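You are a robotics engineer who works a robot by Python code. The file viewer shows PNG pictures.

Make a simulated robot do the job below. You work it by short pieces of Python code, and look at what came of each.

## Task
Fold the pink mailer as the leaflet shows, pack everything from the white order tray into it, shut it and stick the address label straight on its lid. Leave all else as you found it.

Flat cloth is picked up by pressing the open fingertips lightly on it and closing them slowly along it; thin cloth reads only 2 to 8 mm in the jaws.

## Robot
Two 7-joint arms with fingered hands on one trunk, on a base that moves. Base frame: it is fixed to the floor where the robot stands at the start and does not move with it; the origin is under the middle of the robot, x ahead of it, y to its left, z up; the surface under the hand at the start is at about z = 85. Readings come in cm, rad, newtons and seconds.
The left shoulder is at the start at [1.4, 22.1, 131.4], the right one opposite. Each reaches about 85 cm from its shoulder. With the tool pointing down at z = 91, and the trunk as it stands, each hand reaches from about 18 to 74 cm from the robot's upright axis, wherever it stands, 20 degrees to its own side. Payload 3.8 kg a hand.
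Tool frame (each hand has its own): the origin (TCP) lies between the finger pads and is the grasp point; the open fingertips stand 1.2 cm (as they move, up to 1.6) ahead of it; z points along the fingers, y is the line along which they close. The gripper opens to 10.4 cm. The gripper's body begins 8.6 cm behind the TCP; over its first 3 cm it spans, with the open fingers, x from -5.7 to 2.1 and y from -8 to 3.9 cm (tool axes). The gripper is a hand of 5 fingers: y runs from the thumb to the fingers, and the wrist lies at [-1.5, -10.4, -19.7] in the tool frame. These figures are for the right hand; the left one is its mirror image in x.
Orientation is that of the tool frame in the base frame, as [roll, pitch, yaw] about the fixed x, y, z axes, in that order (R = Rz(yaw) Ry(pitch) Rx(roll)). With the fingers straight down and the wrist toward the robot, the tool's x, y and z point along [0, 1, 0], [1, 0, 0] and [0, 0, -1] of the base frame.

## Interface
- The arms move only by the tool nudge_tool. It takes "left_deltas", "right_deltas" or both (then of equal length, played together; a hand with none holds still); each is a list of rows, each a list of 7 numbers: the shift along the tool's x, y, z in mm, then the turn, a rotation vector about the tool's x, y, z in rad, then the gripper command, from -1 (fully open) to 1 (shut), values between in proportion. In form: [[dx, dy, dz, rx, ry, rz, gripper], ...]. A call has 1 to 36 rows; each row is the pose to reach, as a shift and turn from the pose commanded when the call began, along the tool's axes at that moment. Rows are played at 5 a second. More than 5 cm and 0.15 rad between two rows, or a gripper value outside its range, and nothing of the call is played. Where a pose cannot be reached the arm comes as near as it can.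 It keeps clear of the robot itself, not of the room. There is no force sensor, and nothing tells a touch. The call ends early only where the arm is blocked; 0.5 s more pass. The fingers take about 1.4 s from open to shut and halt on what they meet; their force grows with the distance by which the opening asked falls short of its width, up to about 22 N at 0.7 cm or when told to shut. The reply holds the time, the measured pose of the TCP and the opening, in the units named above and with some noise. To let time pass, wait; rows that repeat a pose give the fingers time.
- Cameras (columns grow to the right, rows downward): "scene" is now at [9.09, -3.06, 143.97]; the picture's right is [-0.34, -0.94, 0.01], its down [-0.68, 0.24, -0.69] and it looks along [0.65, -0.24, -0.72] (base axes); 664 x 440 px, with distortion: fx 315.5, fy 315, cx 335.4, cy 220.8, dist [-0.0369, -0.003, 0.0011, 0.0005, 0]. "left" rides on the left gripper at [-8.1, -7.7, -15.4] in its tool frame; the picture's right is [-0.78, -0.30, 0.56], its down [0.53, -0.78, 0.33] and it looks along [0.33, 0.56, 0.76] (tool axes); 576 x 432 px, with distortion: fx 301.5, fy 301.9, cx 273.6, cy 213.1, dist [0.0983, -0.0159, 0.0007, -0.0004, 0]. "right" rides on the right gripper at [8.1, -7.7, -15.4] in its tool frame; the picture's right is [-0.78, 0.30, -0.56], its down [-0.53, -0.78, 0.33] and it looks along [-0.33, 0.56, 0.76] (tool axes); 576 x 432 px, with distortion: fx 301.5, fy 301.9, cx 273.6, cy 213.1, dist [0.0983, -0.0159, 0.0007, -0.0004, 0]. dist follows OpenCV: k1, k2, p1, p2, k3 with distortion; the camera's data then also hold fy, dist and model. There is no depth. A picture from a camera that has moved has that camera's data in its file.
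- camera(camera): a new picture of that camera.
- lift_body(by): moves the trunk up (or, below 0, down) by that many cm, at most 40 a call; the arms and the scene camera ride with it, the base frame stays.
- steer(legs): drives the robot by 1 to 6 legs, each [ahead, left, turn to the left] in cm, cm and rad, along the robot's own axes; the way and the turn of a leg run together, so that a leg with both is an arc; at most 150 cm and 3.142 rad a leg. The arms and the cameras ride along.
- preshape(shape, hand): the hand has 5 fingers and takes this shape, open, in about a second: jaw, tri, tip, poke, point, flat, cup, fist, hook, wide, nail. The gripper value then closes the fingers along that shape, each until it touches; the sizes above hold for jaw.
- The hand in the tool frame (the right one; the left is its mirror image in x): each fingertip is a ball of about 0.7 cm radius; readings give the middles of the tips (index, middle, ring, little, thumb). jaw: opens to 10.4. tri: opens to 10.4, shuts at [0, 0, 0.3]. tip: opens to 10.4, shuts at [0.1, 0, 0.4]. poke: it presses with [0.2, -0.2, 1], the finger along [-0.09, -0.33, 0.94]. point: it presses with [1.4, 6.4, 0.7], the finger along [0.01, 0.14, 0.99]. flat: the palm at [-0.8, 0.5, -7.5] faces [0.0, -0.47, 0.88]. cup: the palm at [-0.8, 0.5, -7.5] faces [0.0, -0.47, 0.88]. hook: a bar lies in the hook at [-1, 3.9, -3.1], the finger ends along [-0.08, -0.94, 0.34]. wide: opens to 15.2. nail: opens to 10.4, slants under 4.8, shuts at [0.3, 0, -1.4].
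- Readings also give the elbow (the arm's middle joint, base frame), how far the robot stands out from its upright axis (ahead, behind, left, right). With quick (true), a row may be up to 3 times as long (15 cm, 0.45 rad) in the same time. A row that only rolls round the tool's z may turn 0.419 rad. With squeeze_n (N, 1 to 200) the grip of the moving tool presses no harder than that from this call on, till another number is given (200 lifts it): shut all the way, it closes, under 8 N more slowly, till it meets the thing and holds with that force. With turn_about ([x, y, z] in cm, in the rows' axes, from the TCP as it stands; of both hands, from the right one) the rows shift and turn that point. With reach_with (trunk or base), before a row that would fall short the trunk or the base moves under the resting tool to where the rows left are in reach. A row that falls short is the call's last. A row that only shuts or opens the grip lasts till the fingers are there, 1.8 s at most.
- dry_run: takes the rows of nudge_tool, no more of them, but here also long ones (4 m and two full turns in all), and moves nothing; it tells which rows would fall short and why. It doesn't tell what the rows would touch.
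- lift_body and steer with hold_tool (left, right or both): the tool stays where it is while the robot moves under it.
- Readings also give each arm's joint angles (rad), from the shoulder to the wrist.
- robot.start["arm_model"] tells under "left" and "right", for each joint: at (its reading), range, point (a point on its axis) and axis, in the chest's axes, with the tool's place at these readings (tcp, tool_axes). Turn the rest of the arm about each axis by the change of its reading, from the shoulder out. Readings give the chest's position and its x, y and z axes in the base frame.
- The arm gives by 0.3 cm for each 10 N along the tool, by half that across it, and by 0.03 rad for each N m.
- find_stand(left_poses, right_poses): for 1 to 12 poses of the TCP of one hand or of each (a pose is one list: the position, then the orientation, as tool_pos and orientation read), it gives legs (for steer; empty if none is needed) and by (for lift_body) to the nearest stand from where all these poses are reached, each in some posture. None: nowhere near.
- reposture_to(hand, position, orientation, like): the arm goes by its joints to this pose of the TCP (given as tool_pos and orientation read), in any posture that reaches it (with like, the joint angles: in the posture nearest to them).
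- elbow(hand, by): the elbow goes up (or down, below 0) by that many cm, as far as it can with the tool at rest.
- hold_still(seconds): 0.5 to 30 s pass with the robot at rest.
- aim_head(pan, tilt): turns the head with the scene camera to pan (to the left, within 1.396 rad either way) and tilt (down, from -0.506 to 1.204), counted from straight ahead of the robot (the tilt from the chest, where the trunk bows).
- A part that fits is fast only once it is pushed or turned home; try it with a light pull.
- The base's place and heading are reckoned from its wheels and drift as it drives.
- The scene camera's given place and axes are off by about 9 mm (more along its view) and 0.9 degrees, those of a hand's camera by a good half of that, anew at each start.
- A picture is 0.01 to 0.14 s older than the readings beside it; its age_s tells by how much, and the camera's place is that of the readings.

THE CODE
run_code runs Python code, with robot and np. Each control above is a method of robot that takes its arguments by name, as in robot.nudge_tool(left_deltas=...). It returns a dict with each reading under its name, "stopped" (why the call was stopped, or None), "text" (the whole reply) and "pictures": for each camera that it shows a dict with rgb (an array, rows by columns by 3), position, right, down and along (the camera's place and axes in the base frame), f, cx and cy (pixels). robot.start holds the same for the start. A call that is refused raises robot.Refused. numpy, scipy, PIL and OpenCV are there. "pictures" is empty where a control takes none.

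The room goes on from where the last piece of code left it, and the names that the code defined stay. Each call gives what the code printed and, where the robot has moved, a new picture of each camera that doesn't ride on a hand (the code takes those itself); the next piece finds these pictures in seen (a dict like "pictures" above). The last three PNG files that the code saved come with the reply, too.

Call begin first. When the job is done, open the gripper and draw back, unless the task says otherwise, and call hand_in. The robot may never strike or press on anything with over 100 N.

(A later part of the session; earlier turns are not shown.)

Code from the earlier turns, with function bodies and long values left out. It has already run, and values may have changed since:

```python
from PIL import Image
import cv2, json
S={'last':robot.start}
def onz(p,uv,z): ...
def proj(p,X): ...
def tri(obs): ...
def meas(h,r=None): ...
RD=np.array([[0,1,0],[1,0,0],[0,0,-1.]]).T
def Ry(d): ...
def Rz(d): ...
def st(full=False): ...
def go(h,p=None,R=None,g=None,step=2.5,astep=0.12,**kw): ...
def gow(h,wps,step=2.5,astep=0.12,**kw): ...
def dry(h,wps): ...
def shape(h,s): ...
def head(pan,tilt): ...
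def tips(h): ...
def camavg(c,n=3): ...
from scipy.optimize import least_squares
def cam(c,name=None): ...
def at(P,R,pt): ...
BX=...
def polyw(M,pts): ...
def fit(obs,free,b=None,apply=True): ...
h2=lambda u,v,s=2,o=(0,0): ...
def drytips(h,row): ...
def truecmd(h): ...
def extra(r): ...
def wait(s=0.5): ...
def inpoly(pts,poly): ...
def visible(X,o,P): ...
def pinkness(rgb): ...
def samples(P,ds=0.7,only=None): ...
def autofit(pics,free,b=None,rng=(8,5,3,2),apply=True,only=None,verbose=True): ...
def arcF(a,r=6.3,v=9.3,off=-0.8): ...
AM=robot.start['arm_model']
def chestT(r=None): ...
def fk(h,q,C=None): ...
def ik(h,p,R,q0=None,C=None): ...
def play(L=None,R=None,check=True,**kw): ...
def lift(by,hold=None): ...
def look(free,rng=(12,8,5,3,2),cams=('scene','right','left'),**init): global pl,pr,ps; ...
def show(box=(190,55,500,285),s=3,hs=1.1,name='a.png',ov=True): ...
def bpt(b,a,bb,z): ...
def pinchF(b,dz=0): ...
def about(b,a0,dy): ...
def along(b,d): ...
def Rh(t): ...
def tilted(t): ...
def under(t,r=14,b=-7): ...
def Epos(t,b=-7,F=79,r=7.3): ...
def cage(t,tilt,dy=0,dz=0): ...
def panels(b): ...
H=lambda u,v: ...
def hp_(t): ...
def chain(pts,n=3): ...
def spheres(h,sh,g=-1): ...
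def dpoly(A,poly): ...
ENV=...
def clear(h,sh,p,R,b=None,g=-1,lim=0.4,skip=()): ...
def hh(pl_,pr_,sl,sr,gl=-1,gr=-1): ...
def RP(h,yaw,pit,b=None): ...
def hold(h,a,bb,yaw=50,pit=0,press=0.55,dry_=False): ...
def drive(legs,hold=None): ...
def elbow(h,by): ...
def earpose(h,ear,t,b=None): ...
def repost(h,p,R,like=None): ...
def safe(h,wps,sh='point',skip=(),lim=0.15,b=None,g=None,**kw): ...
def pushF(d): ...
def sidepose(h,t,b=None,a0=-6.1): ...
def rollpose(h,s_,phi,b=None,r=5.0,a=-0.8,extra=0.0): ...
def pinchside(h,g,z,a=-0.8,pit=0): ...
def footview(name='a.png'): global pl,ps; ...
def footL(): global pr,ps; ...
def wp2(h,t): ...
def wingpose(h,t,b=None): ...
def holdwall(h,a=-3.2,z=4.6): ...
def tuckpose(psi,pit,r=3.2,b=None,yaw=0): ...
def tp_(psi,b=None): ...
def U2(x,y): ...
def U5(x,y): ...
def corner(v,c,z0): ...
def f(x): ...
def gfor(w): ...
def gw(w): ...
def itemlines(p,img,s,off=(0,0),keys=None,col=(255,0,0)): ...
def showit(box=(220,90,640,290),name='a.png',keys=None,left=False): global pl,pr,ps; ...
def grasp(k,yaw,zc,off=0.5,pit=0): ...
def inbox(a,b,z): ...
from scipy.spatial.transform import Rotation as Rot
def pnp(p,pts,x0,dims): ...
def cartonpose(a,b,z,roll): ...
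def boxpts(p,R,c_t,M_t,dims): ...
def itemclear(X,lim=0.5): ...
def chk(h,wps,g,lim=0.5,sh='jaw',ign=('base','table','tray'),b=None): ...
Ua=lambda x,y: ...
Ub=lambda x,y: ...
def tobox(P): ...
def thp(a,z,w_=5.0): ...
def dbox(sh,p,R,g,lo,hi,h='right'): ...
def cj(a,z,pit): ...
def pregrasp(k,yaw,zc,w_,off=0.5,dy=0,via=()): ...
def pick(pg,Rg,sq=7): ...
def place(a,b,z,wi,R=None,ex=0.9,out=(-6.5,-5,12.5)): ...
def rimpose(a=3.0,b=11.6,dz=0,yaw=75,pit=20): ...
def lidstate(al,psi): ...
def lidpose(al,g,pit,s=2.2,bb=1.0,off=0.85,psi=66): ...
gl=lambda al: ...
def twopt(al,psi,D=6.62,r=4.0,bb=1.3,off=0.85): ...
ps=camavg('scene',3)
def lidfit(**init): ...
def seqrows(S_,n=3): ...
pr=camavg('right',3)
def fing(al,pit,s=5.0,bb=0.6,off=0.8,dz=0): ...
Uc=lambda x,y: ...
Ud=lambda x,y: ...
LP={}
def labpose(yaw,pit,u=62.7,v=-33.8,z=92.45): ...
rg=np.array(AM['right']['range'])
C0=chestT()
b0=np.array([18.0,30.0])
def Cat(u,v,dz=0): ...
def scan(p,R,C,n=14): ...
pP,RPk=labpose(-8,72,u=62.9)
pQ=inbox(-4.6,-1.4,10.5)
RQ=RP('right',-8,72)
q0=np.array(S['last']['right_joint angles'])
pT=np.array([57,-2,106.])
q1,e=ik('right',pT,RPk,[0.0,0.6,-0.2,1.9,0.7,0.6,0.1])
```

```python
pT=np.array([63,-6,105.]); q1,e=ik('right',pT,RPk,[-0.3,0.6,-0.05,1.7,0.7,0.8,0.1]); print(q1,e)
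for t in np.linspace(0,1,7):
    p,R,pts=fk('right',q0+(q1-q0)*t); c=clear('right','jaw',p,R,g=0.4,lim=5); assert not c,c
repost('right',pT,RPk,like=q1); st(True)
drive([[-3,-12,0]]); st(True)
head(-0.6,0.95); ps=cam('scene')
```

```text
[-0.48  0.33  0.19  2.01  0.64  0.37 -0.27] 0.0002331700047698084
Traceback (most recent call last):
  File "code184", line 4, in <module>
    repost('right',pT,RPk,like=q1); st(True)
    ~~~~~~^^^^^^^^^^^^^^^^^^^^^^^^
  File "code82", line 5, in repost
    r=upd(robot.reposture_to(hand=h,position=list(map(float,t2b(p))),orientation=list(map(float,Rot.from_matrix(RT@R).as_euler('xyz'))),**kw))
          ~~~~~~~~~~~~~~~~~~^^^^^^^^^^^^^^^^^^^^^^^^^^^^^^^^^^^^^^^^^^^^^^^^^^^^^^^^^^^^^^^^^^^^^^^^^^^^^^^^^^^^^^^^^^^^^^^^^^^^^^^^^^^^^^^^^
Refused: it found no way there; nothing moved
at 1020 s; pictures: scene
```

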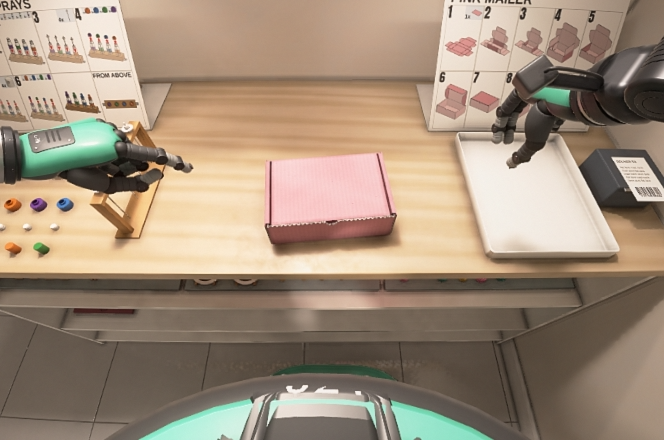

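```python
pT=np.array([61,-6,105.]); q1,e=ik('right',pT,RPk,[-0.45,0.6,-0.05,1.9,0.8,0.7,-0.3]); print(q1,e)
for t in (0.35,0.7,1.0):
    q=q0+(q1-q0)*t; p,R,pts=fk('right',q); assert not clear('right','jaw',p,R,g=0.4,lim=5); print(t,p.round(1),q.round(2))
    repost('right',p,R,like=q); print(S['last']['right_joint angles'])
st(True)
```

```text
[-0.58  0.46  0.15  2.06  0.9   0.48 -0.46] 0.00014555536042549434
0.35 [ 63.7  18.3 108.8] [ 0.34  1.05 -0.51  2.22  0.92 -0.63  0.45]
[] None
[0.344, 1.047, -0.511, 2.218, 0.922, -0.632, 0.45]
0.7 [ 67.1  13.2 110.5] [-0.16  0.73 -0.15  2.13  0.91 -0.03 -0.04]
[] None
[-0.154, 0.745, -0.161, 2.129, 0.508, -0.019, 0.375]
1.0 [ 60.9  -6.1 105. ] [-0.58  0.46  0.15  2.06  0.9   0.48 -0.46]
[] None
[-0.588, 0.464, 0.154, 2.054, 0.904, 0.485, -0.457]
left [ 53.99  55.06 105.94] err [-0.01  0.06 -0.06] angerr 0.002 w 9.62 point elb [ 15.4   78.82 119.37]
   q [-0.621, 1.096, 0.557, 2.26, 1.714, -0.937, -0.679] z [ 0.15 -0.21 -0.97] y [ 0.57 -0.78  0.26]
right [ 61.04  -6.06 104.94] err [ 0.07  0.06 -0.01] angerr 0.003 w 3.14 tri elb [  6.59  -5.81 107.41]
   q [-0.588, 0.464, 0.154, 2.054, 0.904, 0.485, -0.457] z [ 0.94 -0.13 -0.31] y [ 0.31 -0.04  0.95]
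chest [ 15.55  29.95 130.28] [0.9272, -0.3741, -0.0197] base [17.99 30.04  0.  ] -0.017199999999999993 [-37.3, 8.3] [45.7, 35.6, 56.3, 42.1] t 1024.6
at 1025 s; pictures: scene
```

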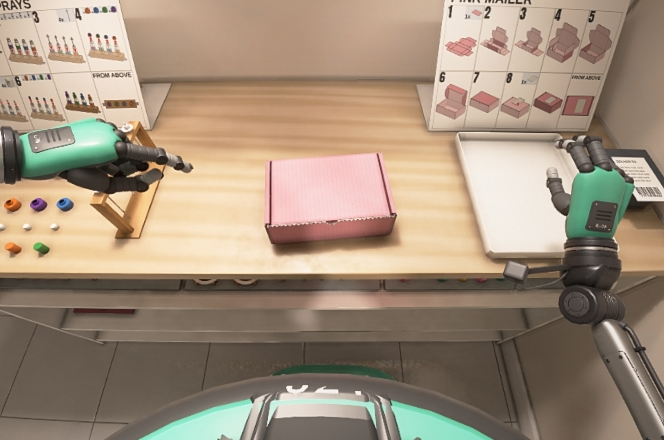

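```python
drive([[-3,-12,0]]); head(-0.55,0.95); st(True)
fw=Rz(-8)@np.array([1.,0,0])
w=[(np.array([55.5,-27,99.]),RPk),(pP-fw*7+[0,0,0.3],RPk)]
chk('right',w,0.4,lim=1.5,ign=()); print(dry('right',w+[(pP,RPk)]).split('\n')[0])
gow('right',w[:1],step=2); st(True); assert S['last']['stands out'][3]<58
gow('right',w[1:],step=1.5); st(True)
pr=camavg('right',3); ps=camavg('scene',3)
Image.fromarray(cv2.resize(pr['rgb'],None,fx=2,fy=2,interpolation=cv2.INTER_CUBIC)).save('a.png')
Image.fromarray(cv2.resize(ps['rgb'],None,fx=2,fy=2,interpolation=cv2.INTER_CUBIC)).save('b.png')
```

```text
[] None
left [ 50.84  43.61 106.09] err [0.   0.13 0.  ] angerr 0.002 w 9.62 point elb [ 11.72  67.15 119.26]
   q [-0.621, 1.096, 0.557, 2.26, 1.714, -0.937, -0.679] z [ 0.15 -0.21 -0.97] y [ 0.57 -0.78  0.26]
right [ 57.84 -17.61 104.91] err [-0.09  0.09 -0.02] angerr 0.003 w 3.14 tri elb [  3.44 -17.28 107.28]
   q [-0.588, 0.461, 0.154, 2.056, 0.906, 0.483, -0.459] z [ 0.94 -0.13 -0.31] y [ 0.31 -0.04  0.95]
chest [ 12.46  18.31 130.22] [0.928, -0.372, -0.0196] base [14.91 18.17  0.  ] -0.012199999999999989 [-37.3, 8.3] [45.7, 32.8, 56.3, 42.0] t 1028.6
every row is in reach
left [ 50.83  43.6  106.09] err [-0.01  0.12  0.  ] angerr 0.002 w 9.62 point elb [ 11.72  67.15 119.26]
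   q [-0.621, 1.096, 0.557, 2.26, 1.714, -0.937, -0.679] z [ 0.15 -0.21 -0.97] y [ 0.57 -0.78  0.26]
right [ 55.45 -26.82  98.88] err [-0.05  0.18 -0.12] angerr 0.006 w 3.14 tri elb [  4.92 -22.47 110.52]
   q [-0.634, 0.67, 0.166, 1.738, 0.833, 0.754, -0.127] z [ 0.94 -0.13 -0.31] y [ 0.31 -0.04  0.95]
chest [ 12.46  18.3  130.22] [0.928, -0.372, -0.0196] base [14.91 18.17  0.  ] -0.012199999999999989 [-37.3, 8.3] [43.4, 32.8, 56.3, 49.8] t 1030.9
left [ 50.86  43.59 106.09] err [0.02 0.11 0.  ] angerr 0.002 w 9.62 point elb [ 11.72  67.15 119.26]
   q [-0.621, 1.096, 0.557, 2.26, 1.714, -0.937, -0.679] z [ 0.15 -0.21 -0.97] y [ 0.57 -0.78  0.26]
right [ 55.48 -32.77  92.82] err [-0.15  0.01 -0.04] angerr 0.003 w 3.14 tri elb [  8.64 -23.46 109.56]
   q [-0.436, 0.735, 0.014, 1.332, 0.74, 0.949, 0.089] z [ 0.94 -0.13 -0.31] y [ 0.31 -0.04  0.95]
chest [ 12.47  18.3  130.22] [0.928, -0.3721, -0.0197] base [14.91 18.17  0.  ] -0.012199999999999989 [-37.3, 8.3] [43.5, 32.8, 56.3, 55.7] t 1032.6
Traceback (most recent call last):
  File "code186", line 7, in <module>
    pr=camavg('right',3); ps=camavg('scene',3)
  File "code9", line 3, in camavg
    ps=[cam(c) for _ in range(n)]
        ~~~^^^
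  File "code15", line 11, in cam
    p=corr(pT(r['pictures'][c]),XC[c[0]]); p['cam']=c
           ~~^^^^^^^^^^^^^^^^^^
TypeError: 'numpy.ndarray' object is not callable
at 1033 s; pictures: scene
```

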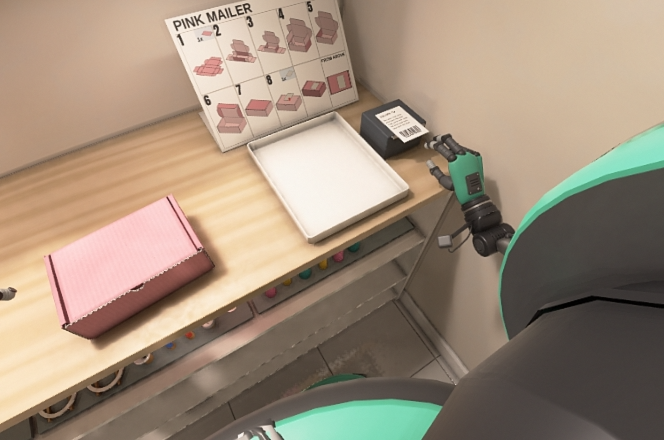

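```python
import linecache,ast
defs={}
for k in list(linecache.cache):
    if k.startswith('code'):
        src=''.join(linecache.getlines(k))
        try: tr=ast.parse(src)
        except: continue
        for n in tr.body:
            if isinstance(n,ast.FunctionDef): defs[n.name]=(k,ast.get_source_segment(src,n))
print([n for n in defs if not callable(globals().get(n))])
print(defs['pT']); exec(defs['pT'][1])
pr=camavg('right',3); ps=camavg('scene',3)
Image.fromarray(cv2.resize(pr['rgb'],None,fx=2,fy=2,interpolation=cv2.INTER_CUBIC)).save('a.png')
Image.fromarray(cv2.resize(ps['rgb'][85:205,345:505],None,fx=7,fy=7,interpolation=cv2.INTER_CUBIC)).save('b.png')
```

```text
['pT', 'RL', 'pu']
('code4', "def pT(p):\n    q=dict(p)\n    for k in ['position','right','down','along']: q[k]=b2t(p[k])\n    return q")
at 1033 s; pictures: a.png, b.png
```

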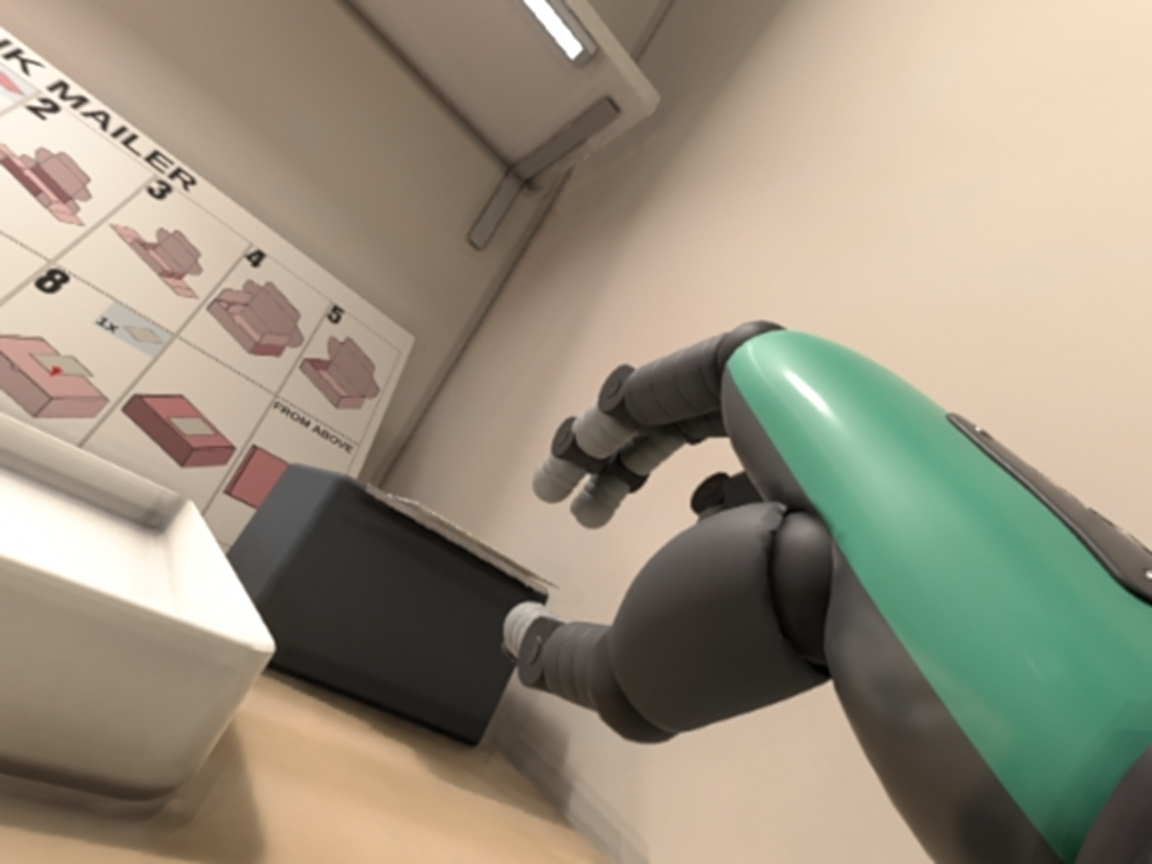

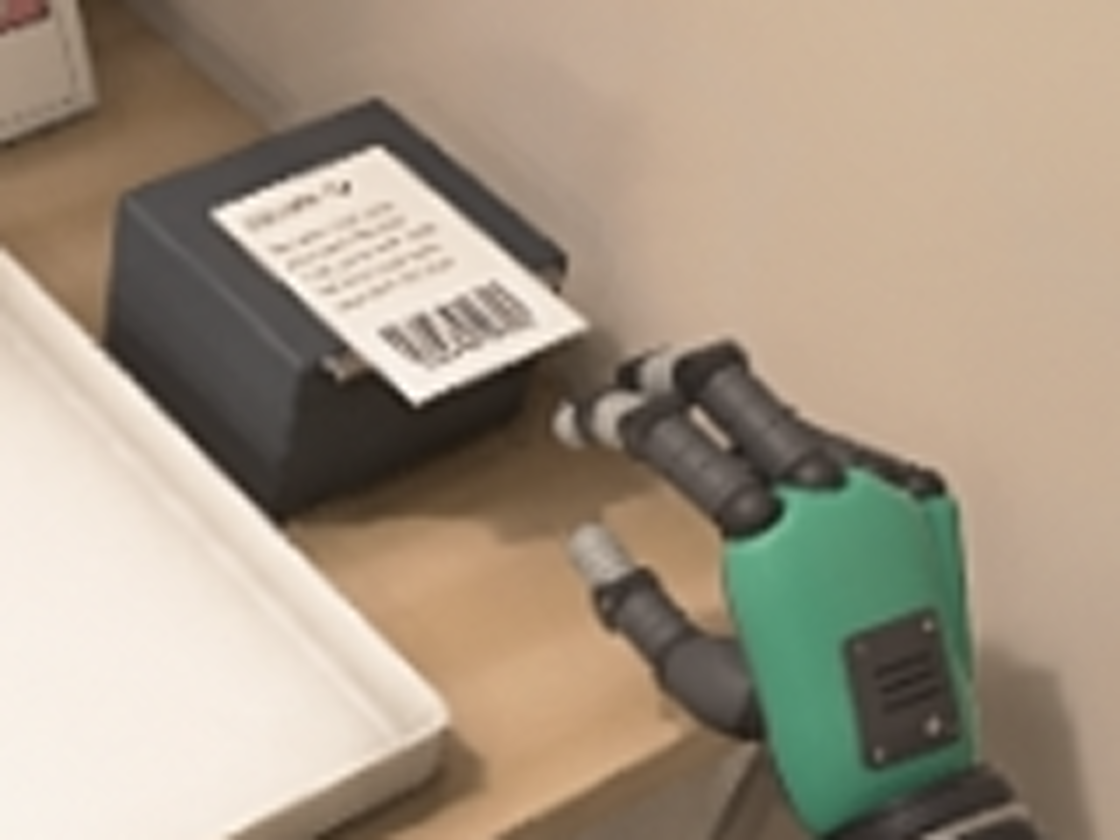

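```python
Ue=lambda x,y:(345+(x+.5)/7-.5,85+(y+.5)/7-.5)
print('tips',tips('right')[[0,4]],'scene px',((proj(ps,tips('right')[[0,4]])-[345,85]+.5)*7).round(0),'right px',((proj(pr,tips('right')[[0,1,4]])+.5)*2).round(0))
for n in ('FL','FR','BL','BR','lip2','lipR'): print(n,((proj(pr,LP[n][None])+.5)*2).round(0),((proj(ps,LP[n][None])-[345,85]+.5)*7).round(0))
print(tri([(pr,U2(558,586)),(ps,Ue(590,328))]),tri([(pr,U2(410,499)),(ps,Ue(417,405))]))
print([onz(ps,Ue(*q),92.45)[0].round(2) for q in [(417,405),(590,328),(210,213),(380,145),(338,382)]])
Image.fromarray(cv2.resize(pr['rgb'][215:335,150:310],None,fx=7,fy=7,interpolation=cv2.INTER_CUBIC)).save('a.png')
```

```text
tips [[ 56.67 -32.03  94.92]
 [ 55.02 -32.69  90.42]] scene px [[576. 423.]
 [589. 552.]] right px [[559. 478.]
 [600. 506.]
 [536. 630.]]
FL [[430. 506.]] [[422. 402.]]
FR [[572. 591.]] [[599. 325.]]
BL [[352. 491.]] [[223. 213.]]
BR [[461. 546.]] [[387. 144.]]
lip2 [[381. 494.]] [[350. 379.]]
lipR [[556. 590.]] [[573. 277.]]
(array([ 61.84, -37.81,  92.49]), [1.8049082346710945, 0.6847697546166089]) (array([ 61.69, -30.06,  92.49]), [3.7279132465148757, 1.2159915176294407])
[array([ 61.73, -30.43,  92.45]), array([ 61.83, -38.02,  92.45]), array([ 73.3 , -30.37,  92.45]), array([ 73.46, -38.12,  92.45]), array([ 63.93, -28.85,  92.45])]
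at 1033 s; pictures: a.png
```

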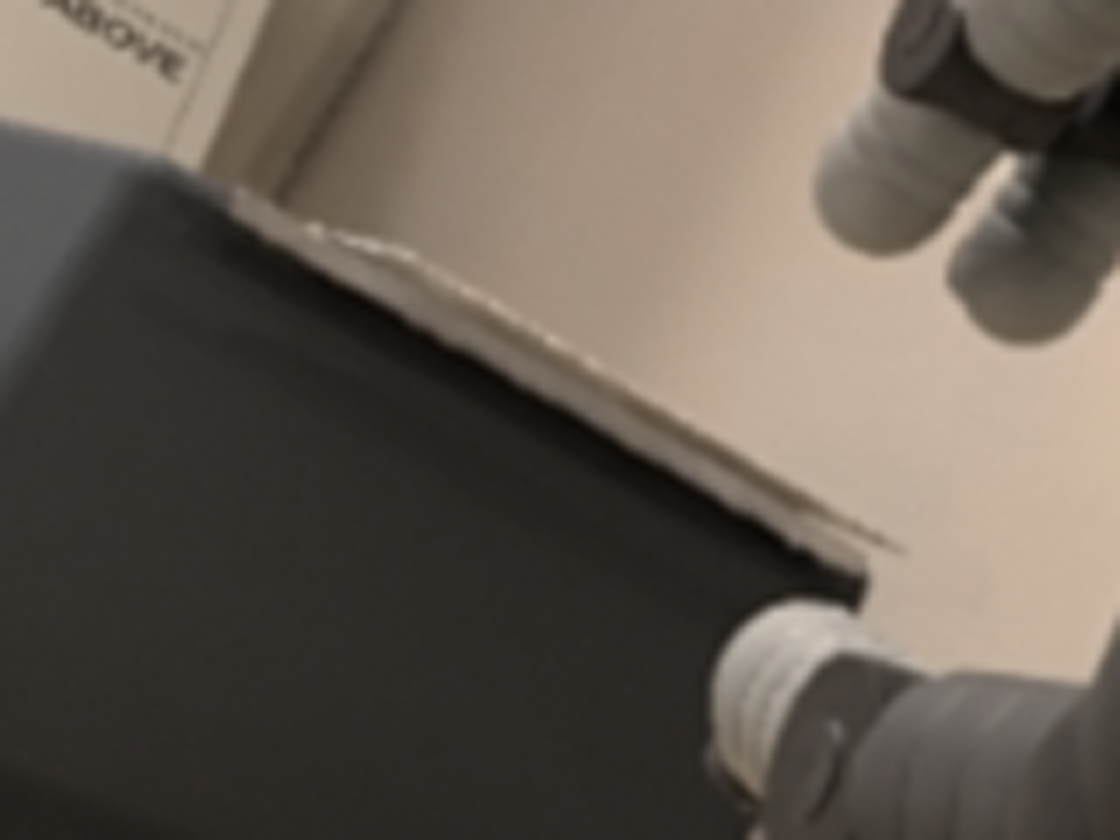

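```python
pP,RPk=labpose(-8,75,u=62.85,v=-33.9,z=92.5)
print(clear('right','jaw',pP,RPk,g=0.6,lim=2))
gow('right',[(pP-fw*4,RPk,0.62)],step=1); wait(0.5)
gow('right',[(pP,RPk)],step=0.7); wait(0.5); st(True); print(tips('right')[[0,1,4]])
def labshow(box=(345,85,505,205),rb=(120,150,400,400)):
    global pr,ps
    pr=camavg('right',2); ps=camavg('scene',2)
    a=cv2.resize(ps['rgb'][box[1]:box[3],box[0]:box[2]],None,fx=5,fy=5,interpolation=cv2.INTER_CUBIC); b=cv2.resize(pr['rgb'][rb[1]:rb[3],rb[0]:rb[2]],None,fx=3,fy=3,interpolation=cv2.INTER_CUBIC)
    H=max(a.shape[0],b.shape[0]); pad=lambda m: np.vstack([m,np.zeros((H-m.shape[0],m.shape[1],3),'u1')])
    Image.fromarray(np.hstack([pad(a),pad(b)])).save('a.png')
labshow()
```

```text
{'thumbtip/lip': 1.3, 'tip/disp': 1.8, 'tip/lip': 1.1, 'fingers/disp': 1.9, 'fingers/lip': 1.2, 'wrist/table': 1.6}
left [ 50.85  43.6  106.09] err [0.01 0.12 0.  ] angerr 0.002 w 9.62 point elb [ 11.72  67.15 119.26]
   q [-0.621, 1.096, 0.557, 2.26, 1.714, -0.937, -0.679] z [ 0.15 -0.21 -0.97] y [ 0.57 -0.78  0.26]
right [ 62.53 -33.68  92.56] err [ 0.02  0.17 -0.03] angerr 0.005 w 2.07 tri elb [ 16.43 -22.27 107.52]
   q [-0.093, 0.696, -0.127, 1.042, 0.648, 0.977, 0.168] z [ 0.96 -0.13 -0.26] y [ 0.26 -0.04  0.97]
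chest [ 12.47  18.31 130.22] [0.928, -0.372, -0.0197] base [14.91 18.17  0.  ] -0.012199999999999989 [-37.3, 8.3] [50.2, 32.8, 56.3, 56.7] t 1036.1
[[ 63.5  -32.89  94.02]
 [ 63.27 -34.69  94.19]
 [ 62.36 -33.65  90.7 ]]
at 1036 s; pictures: scene, a.png
```

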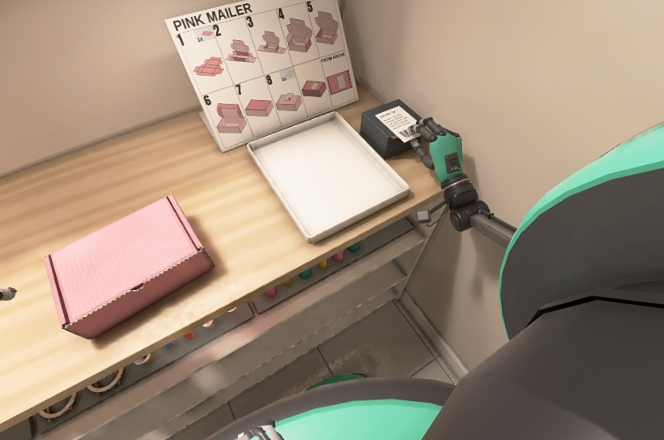

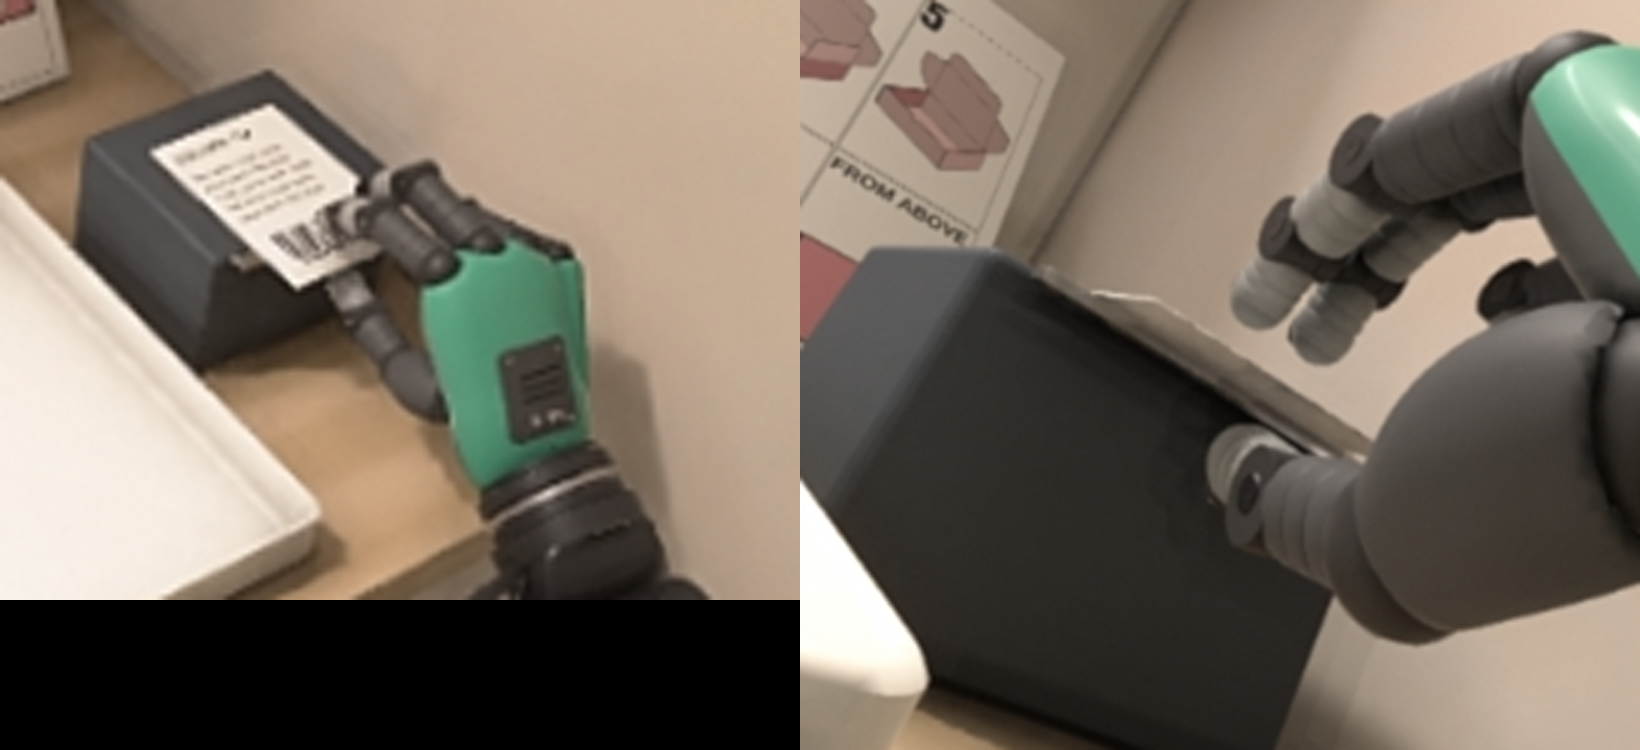

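```python
p1=pP+[0.28,0,0.1]
go('right',p1,step=0.3)
play(R=[(p1,RPk,g_) for g_ in (0.7,0.78,0.86,0.93,1,1,1)],squeeze_n=10); wait(1); st(); print(tips('right')[[0,1,4]])
labshow()
```

```text
left [ 50.84  43.61 106.09] err [0.   0.13 0.  ] angerr 0.002 w 9.62 point elb [ 11.72  67.15 119.26]
right [ 62.86 -33.86  92.82] err [ 0.06 -0.01  0.13] angerr 0.001 w 0.29 tri elb [ 16.8  -22.19 107.21]
[[ 63.47 -33.17  93.51]
 [ 63.31 -34.82  93.35]
 [ 62.96 -33.88  92.33]]
at 1041 s; pictures: scene, a.png
```

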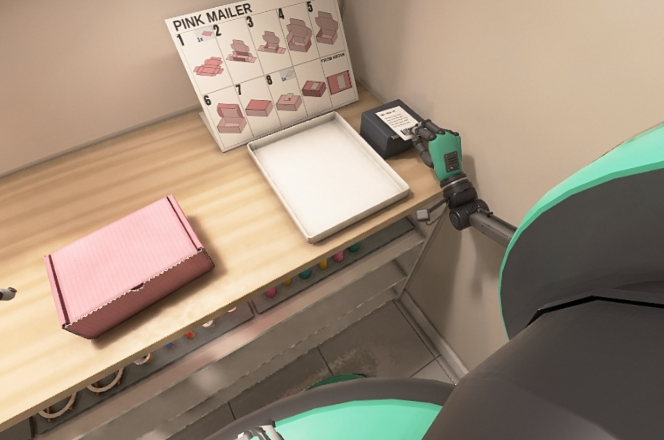

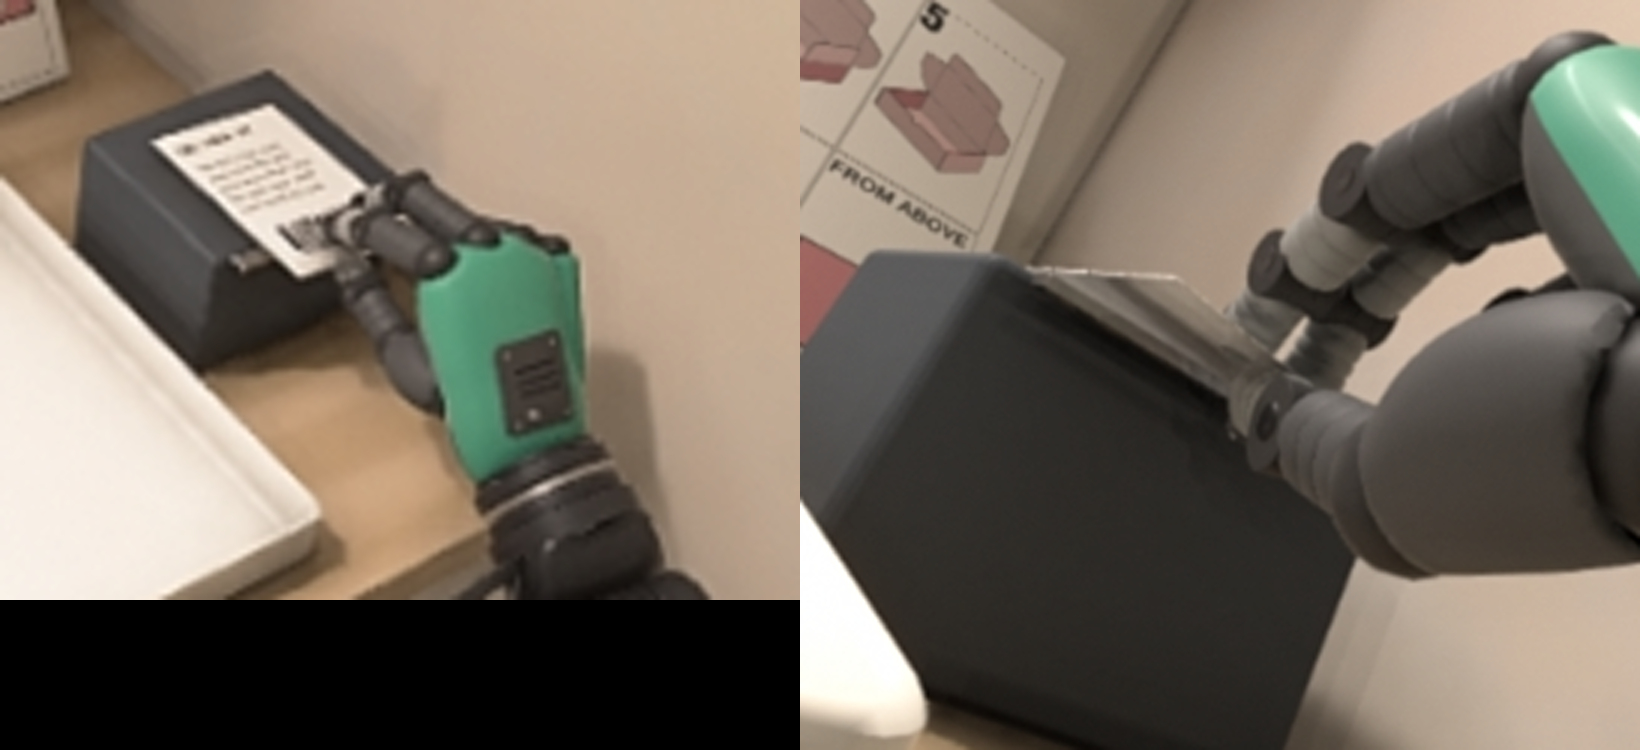

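```python
gow('right',[(p1+[-0.4,0,1.0],RPk),(p1+[-1.5,0,2.2],RPk)],step=0.35); wait(0.5); st(); print(tips('right')[[0,1,4]])
labshow()
```

```text
left [ 50.84  43.61 106.09] err [0.   0.13 0.  ] angerr 0.002 w 9.62 point elb [ 11.72  67.15 119.26]
right [ 61.3  -33.94  94.89] err [ 0.01 -0.08 -0.  ] angerr 0.002 w 0.3 tri elb [ 13.79 -23.43 108.54]
[[ 61.91 -33.25  95.58]
 [ 61.75 -34.9   95.42]
 [ 61.3  -33.99  94.43]]
at 1044 s; pictures: scene, a.png
```

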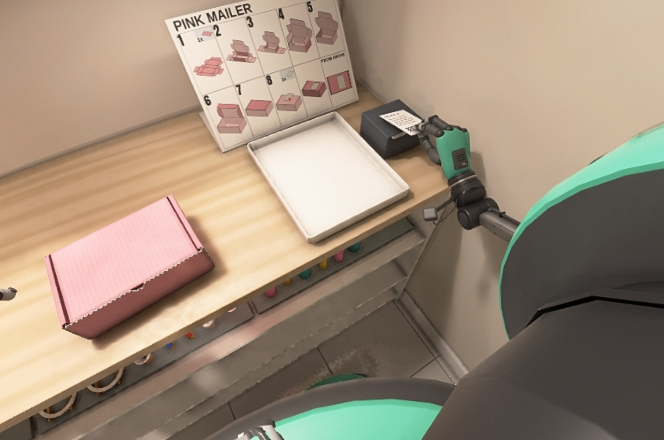

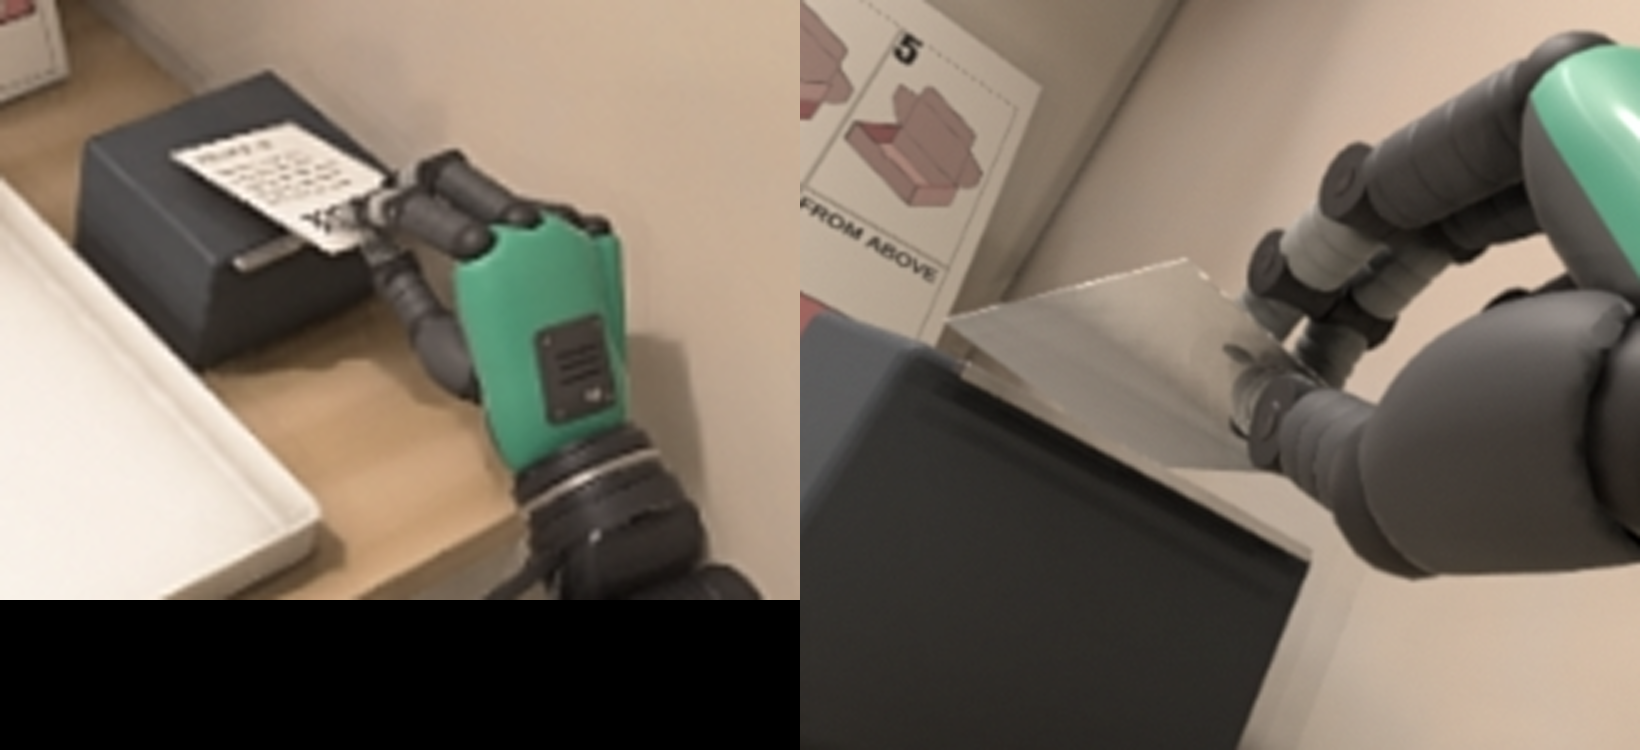

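```python
gow('right',[(p1+[-2.2,0.3,5],RPk),(p1+[-3,2,9],RPk)],step=0.6); wait(0.5); st(); print(tips('right')[[0,1,4]])
labshow(box=(355,60,515,180),rb=(100,150,400,400))
```

```text
left [ 50.84  43.61 106.09] err [0.   0.13 0.  ] angerr 0.002 w 9.62 point elb [ 11.72  67.15 119.26]
right [ 59.8  -31.84 101.71] err [0.   0.01 0.02] angerr 0.004 w 0.28 tri elb [  8.51 -24.37 110.57]
[[ 60.41 -31.15 102.4 ]
 [ 60.25 -32.8  102.24]
 [ 59.77 -31.77 101.34]]
at 1047 s; pictures: scene, a.png
```

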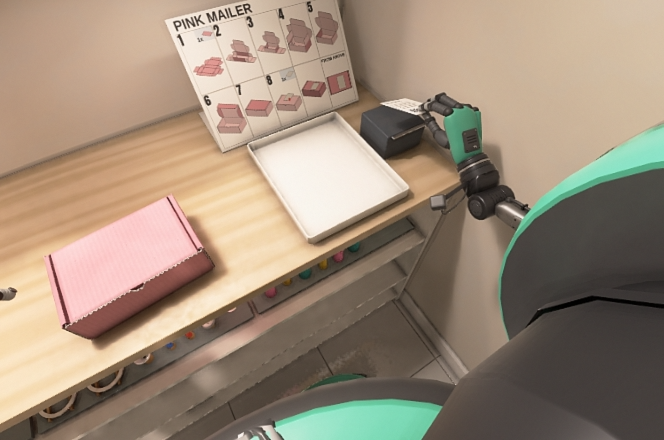

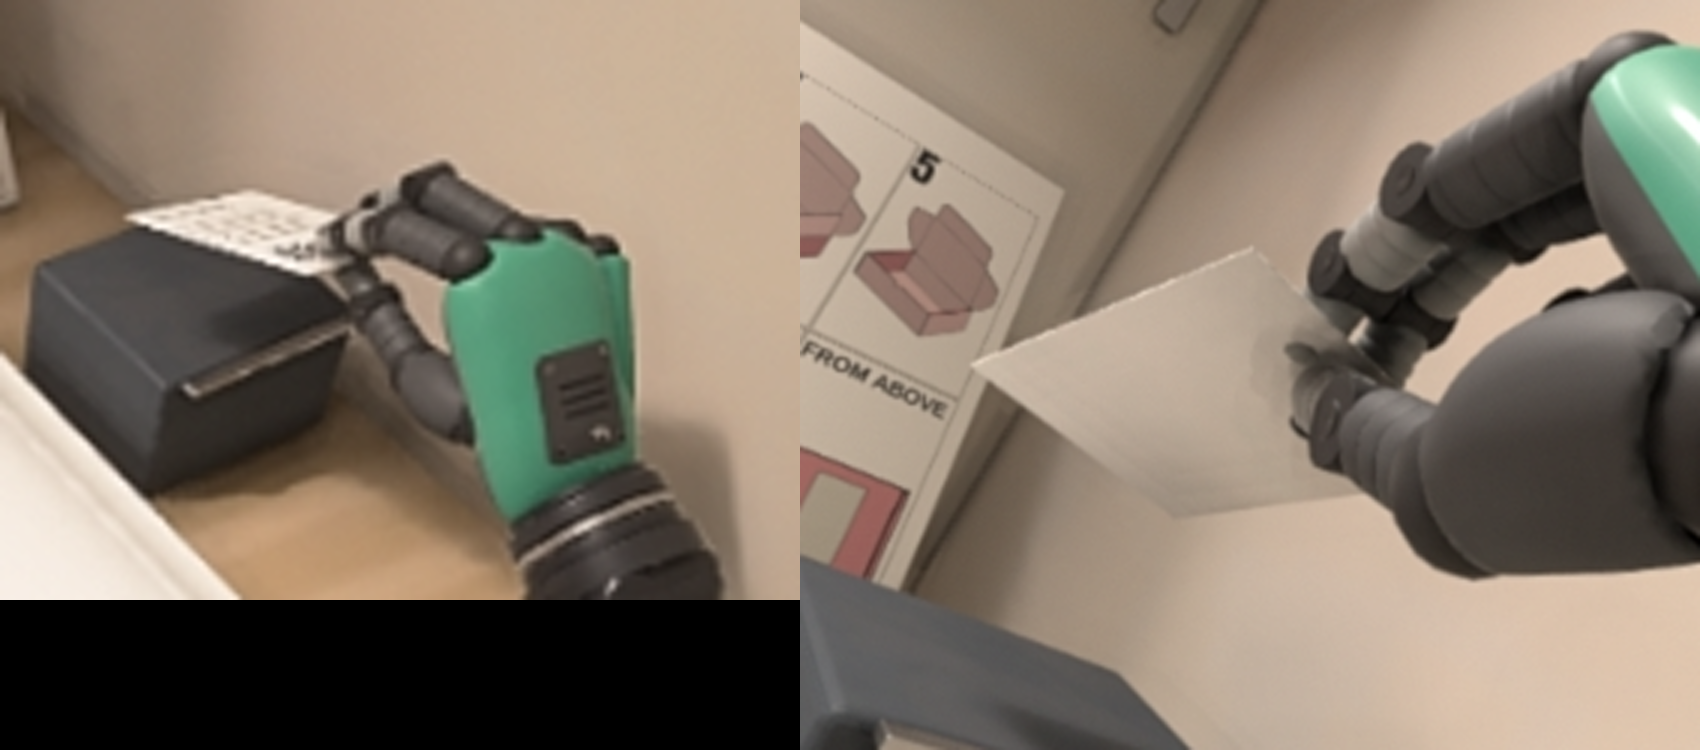

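```python
LW,LL=7.6,11.55
LC={'FL':(-LL/2,LW/2,0),'FR':(-LL/2,-LW/2,0),'BL':(LL/2,LW/2,0),'BR':(LL/2,-LW/2,0)}
def labfit(obs,x0):
    f=lambda x: np.concatenate([proj(p,(x[:3]+Rot.from_rotvec(x[3:]).apply(LC[n]))[None])[0]-np.array(uv) for p,n,uv in obs])
    so=least_squares(f,x0,loss='soft_l1'); c=so.x[:3]; M=Rot.from_rotvec(so.x[3:]).as_matrix()
    print('centre',c.round(2),'yaw,pitch,roll',Rot.from_matrix(M).as_euler('ZYX',degrees=True).round(1),'res',np.linalg.norm(so.fun.reshape(-1,2),axis=1).round(1)); return c,M
Uf=lambda x,y:(100+(x-800+.5)/3-.5,150+(y+.5)/3-.5); Ug=lambda x,y:(355+(x+.5)/5-.5,60+(y+.5)/5-.5)
c,M=labfit([(pr,'FL',Uf(1254,248)),(pr,'BL',Uf(972,362)),(pr,'BR',Uf(1175,519)),(ps,'BL',Ug(124,218)),(ps,'BR',Ug(245,190)),(ps,'FL',Ug(315,277))],np.array([64,-32,100,0,0.4,0]))
pm,Rm=meas('right'); lc_t=Rm.T@(c-pm); lM_t=Rm.T@M; print(lc_t,((np.array(tips('right'))[[0,1,4]]-c)@M).round(2))
gow('right',[(np.array([59,-20,104.]),RPk),(np.array([59,-8,104.]),RPk)],step=2); st(True)
gow('left',[(np.array([50,34,108.]),None)],step=3)
```

```text
centre [ 64.16 -31.94 100.23] yaw,pitch,roll [ 1.8 18.8  9.8] res [0.4 0.2 0.2 0.7 1.2 2.2]
[ 0.49 -0.3   4.57] [[-4.23  1.05  0.69]
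 [-4.38 -0.61  0.75]
 [-4.51  0.24 -0.41]]
left [ 50.84  43.63 106.09] err [0.   0.15 0.  ] angerr 0.002 w 9.62 point elb [ 12.09  67.05 119.1 ]
   q [-0.621, 1.096, 0.559, 2.26, 1.714, -0.939, -0.677] z [ 0.15 -0.21 -0.97] y [ 0.57 -0.78  0.26]
right [ 59.06  -7.99 104.07] err [0.06 0.01 0.07] angerr 0.003 w 0.24 tri elb [  5.07 -11.11 103.99]
   q [-0.48, 0.267, -0.07, 2.039, 0.782, 0.536, -0.634] z [ 0.96 -0.13 -0.26] y [ 0.26 -0.04  0.97]
chest [ 12.47  18.34 130.17] [0.928, -0.3721, -0.0198] base [14.91 18.17  0.  ] -0.012199999999999989 [-37.3, 8.3] [46.2, 32.8, 56.3, 35.7] t 1050.4
at 1052 s; pictures: scene
```

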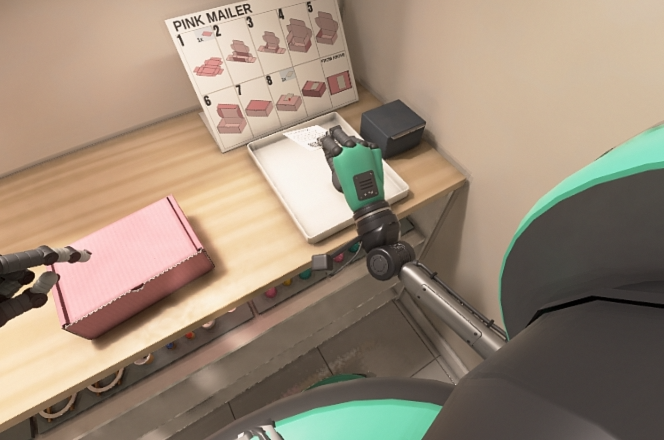

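```python
drive([[1,20,0]]); head(0,1.0); st(True)
BX.update(tuck=93,lid=88.5)
look(['x','y','yaw'],rng=(8,5,3,2),cams=('scene','left')); show(box=(220,70,530,300))
ZL=7.2
def laypose(dz,tilt=17,a=0.0,b=-2.0,dyaw=0):
    M=Rz(BX['yaw']+dyaw)@Ry(tilt); far=inbox(a+LL/2,b,ZL+dz); c=far-M@[LL/2,0,0]
    R=M@lM_t.T; return c-R@lc_t,R
for tl in (13,15,17,20):
    p,R=laypose(0.1,tl); print(tl,p.round(1),Rot.from_matrix(R@RD.T).as_euler('ZYX',degrees=True).round(0),clear('right','jaw',p,R,g=1,lim=2.5),'open',clear('right','jaw',p,R,g=0.75,lim=1.5))
print(dry('right',[laypose(5),laypose(0)]).split('\n')[0])
```

```text
[] None
left [ 51.25  54.03 107.97] err [ 0.15 -0.01 -0.02] angerr 0.002 w 9.62 point elb [ 18.77  89.21 125.7 ]
   q [-0.487, 1.407, 0.312, 2.44, 1.484, -0.653, -0.201] z [ 0.16 -0.21 -0.97] y [ 0.57 -0.78  0.26]
right [ 60.23  11.98 104.22] err [-0.02 -0.01  0.11] angerr 0.001 w 0.24 tri elb [  6.38   8.5  104.37]
   q [-0.48, 0.271, -0.072, 2.035, 0.782, 0.539, -0.628] z [ 0.96 -0.13 -0.26] y [ 0.26 -0.04  0.97]
chest [ 13.67  38.21 130.44] [0.9288, -0.37, -0.0193] base [15.88 38.28  0.  ] -0.009199999999999986 [-37.4, 8.2] [46.2, 33.4, 58.4, 35.8] t 1055.4
{'x': 64.6, 'y': 30.3, 'yaw': 5.9} n 708 med 0.52
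13 [60.5 28.1 94.7] [ 45. -78. -47.] {'thumbtip/lid': 0.8, 'thumb/F': -0.4, 'thumb/lid': -0.5, 'thumb/tuck': -0.5, 'tip/lid': 1.9, 'index/lid': 2.4, 'fingers/lid': 2.2} open {'thumbtip/lid': 0.2, 'thumb/F': -0.8, 'thumb/lid': -0.9, 'thumb/tuck': -0.8}
15 [60.5 28.1 95.1] [ 39. -77. -42.] {'thumbtip/lid': 1.2, 'thumb/F': -0.1, 'thumb/lid': -0.2, 'thumb/tuck': -0.2, 'tip/lid': 2.3, 'fingers/lid': 2.5} open {'thumbtip/lid': 0.5, 'thumb/F': -0.4, 'thumb/lid': -0.5, 'thumb/tuck': -0.4}
17 [60.6 28.1 95.4] [ 35. -75. -37.] {'thumbtip/lid': 1.5, 'thumb/F': 0.2, 'thumb/lid': 0.1, 'thumb/tuck': 0.1} open {'thumbtip/lid': 0.9, 'thumb/F': 0.1, 'thumb/lid': 0.0, 'thumb/tuck': 0.0}
20 [60.8 28.1 96. ] [ 31. -72. -32.] {'thumbtip/lid': 2.0, 'thumb/F': 0.8, 'thumb/lid': 0.7, 'thumb/tuck': 0.7} open {'thumbtip/lid': 1.4, 'thumb/F': 0.6, 'thumb/lid': 0.5, 'thumb/tuck': 0.5}
every row is in reach
at 1055 s; pictures: scene, a.png
```

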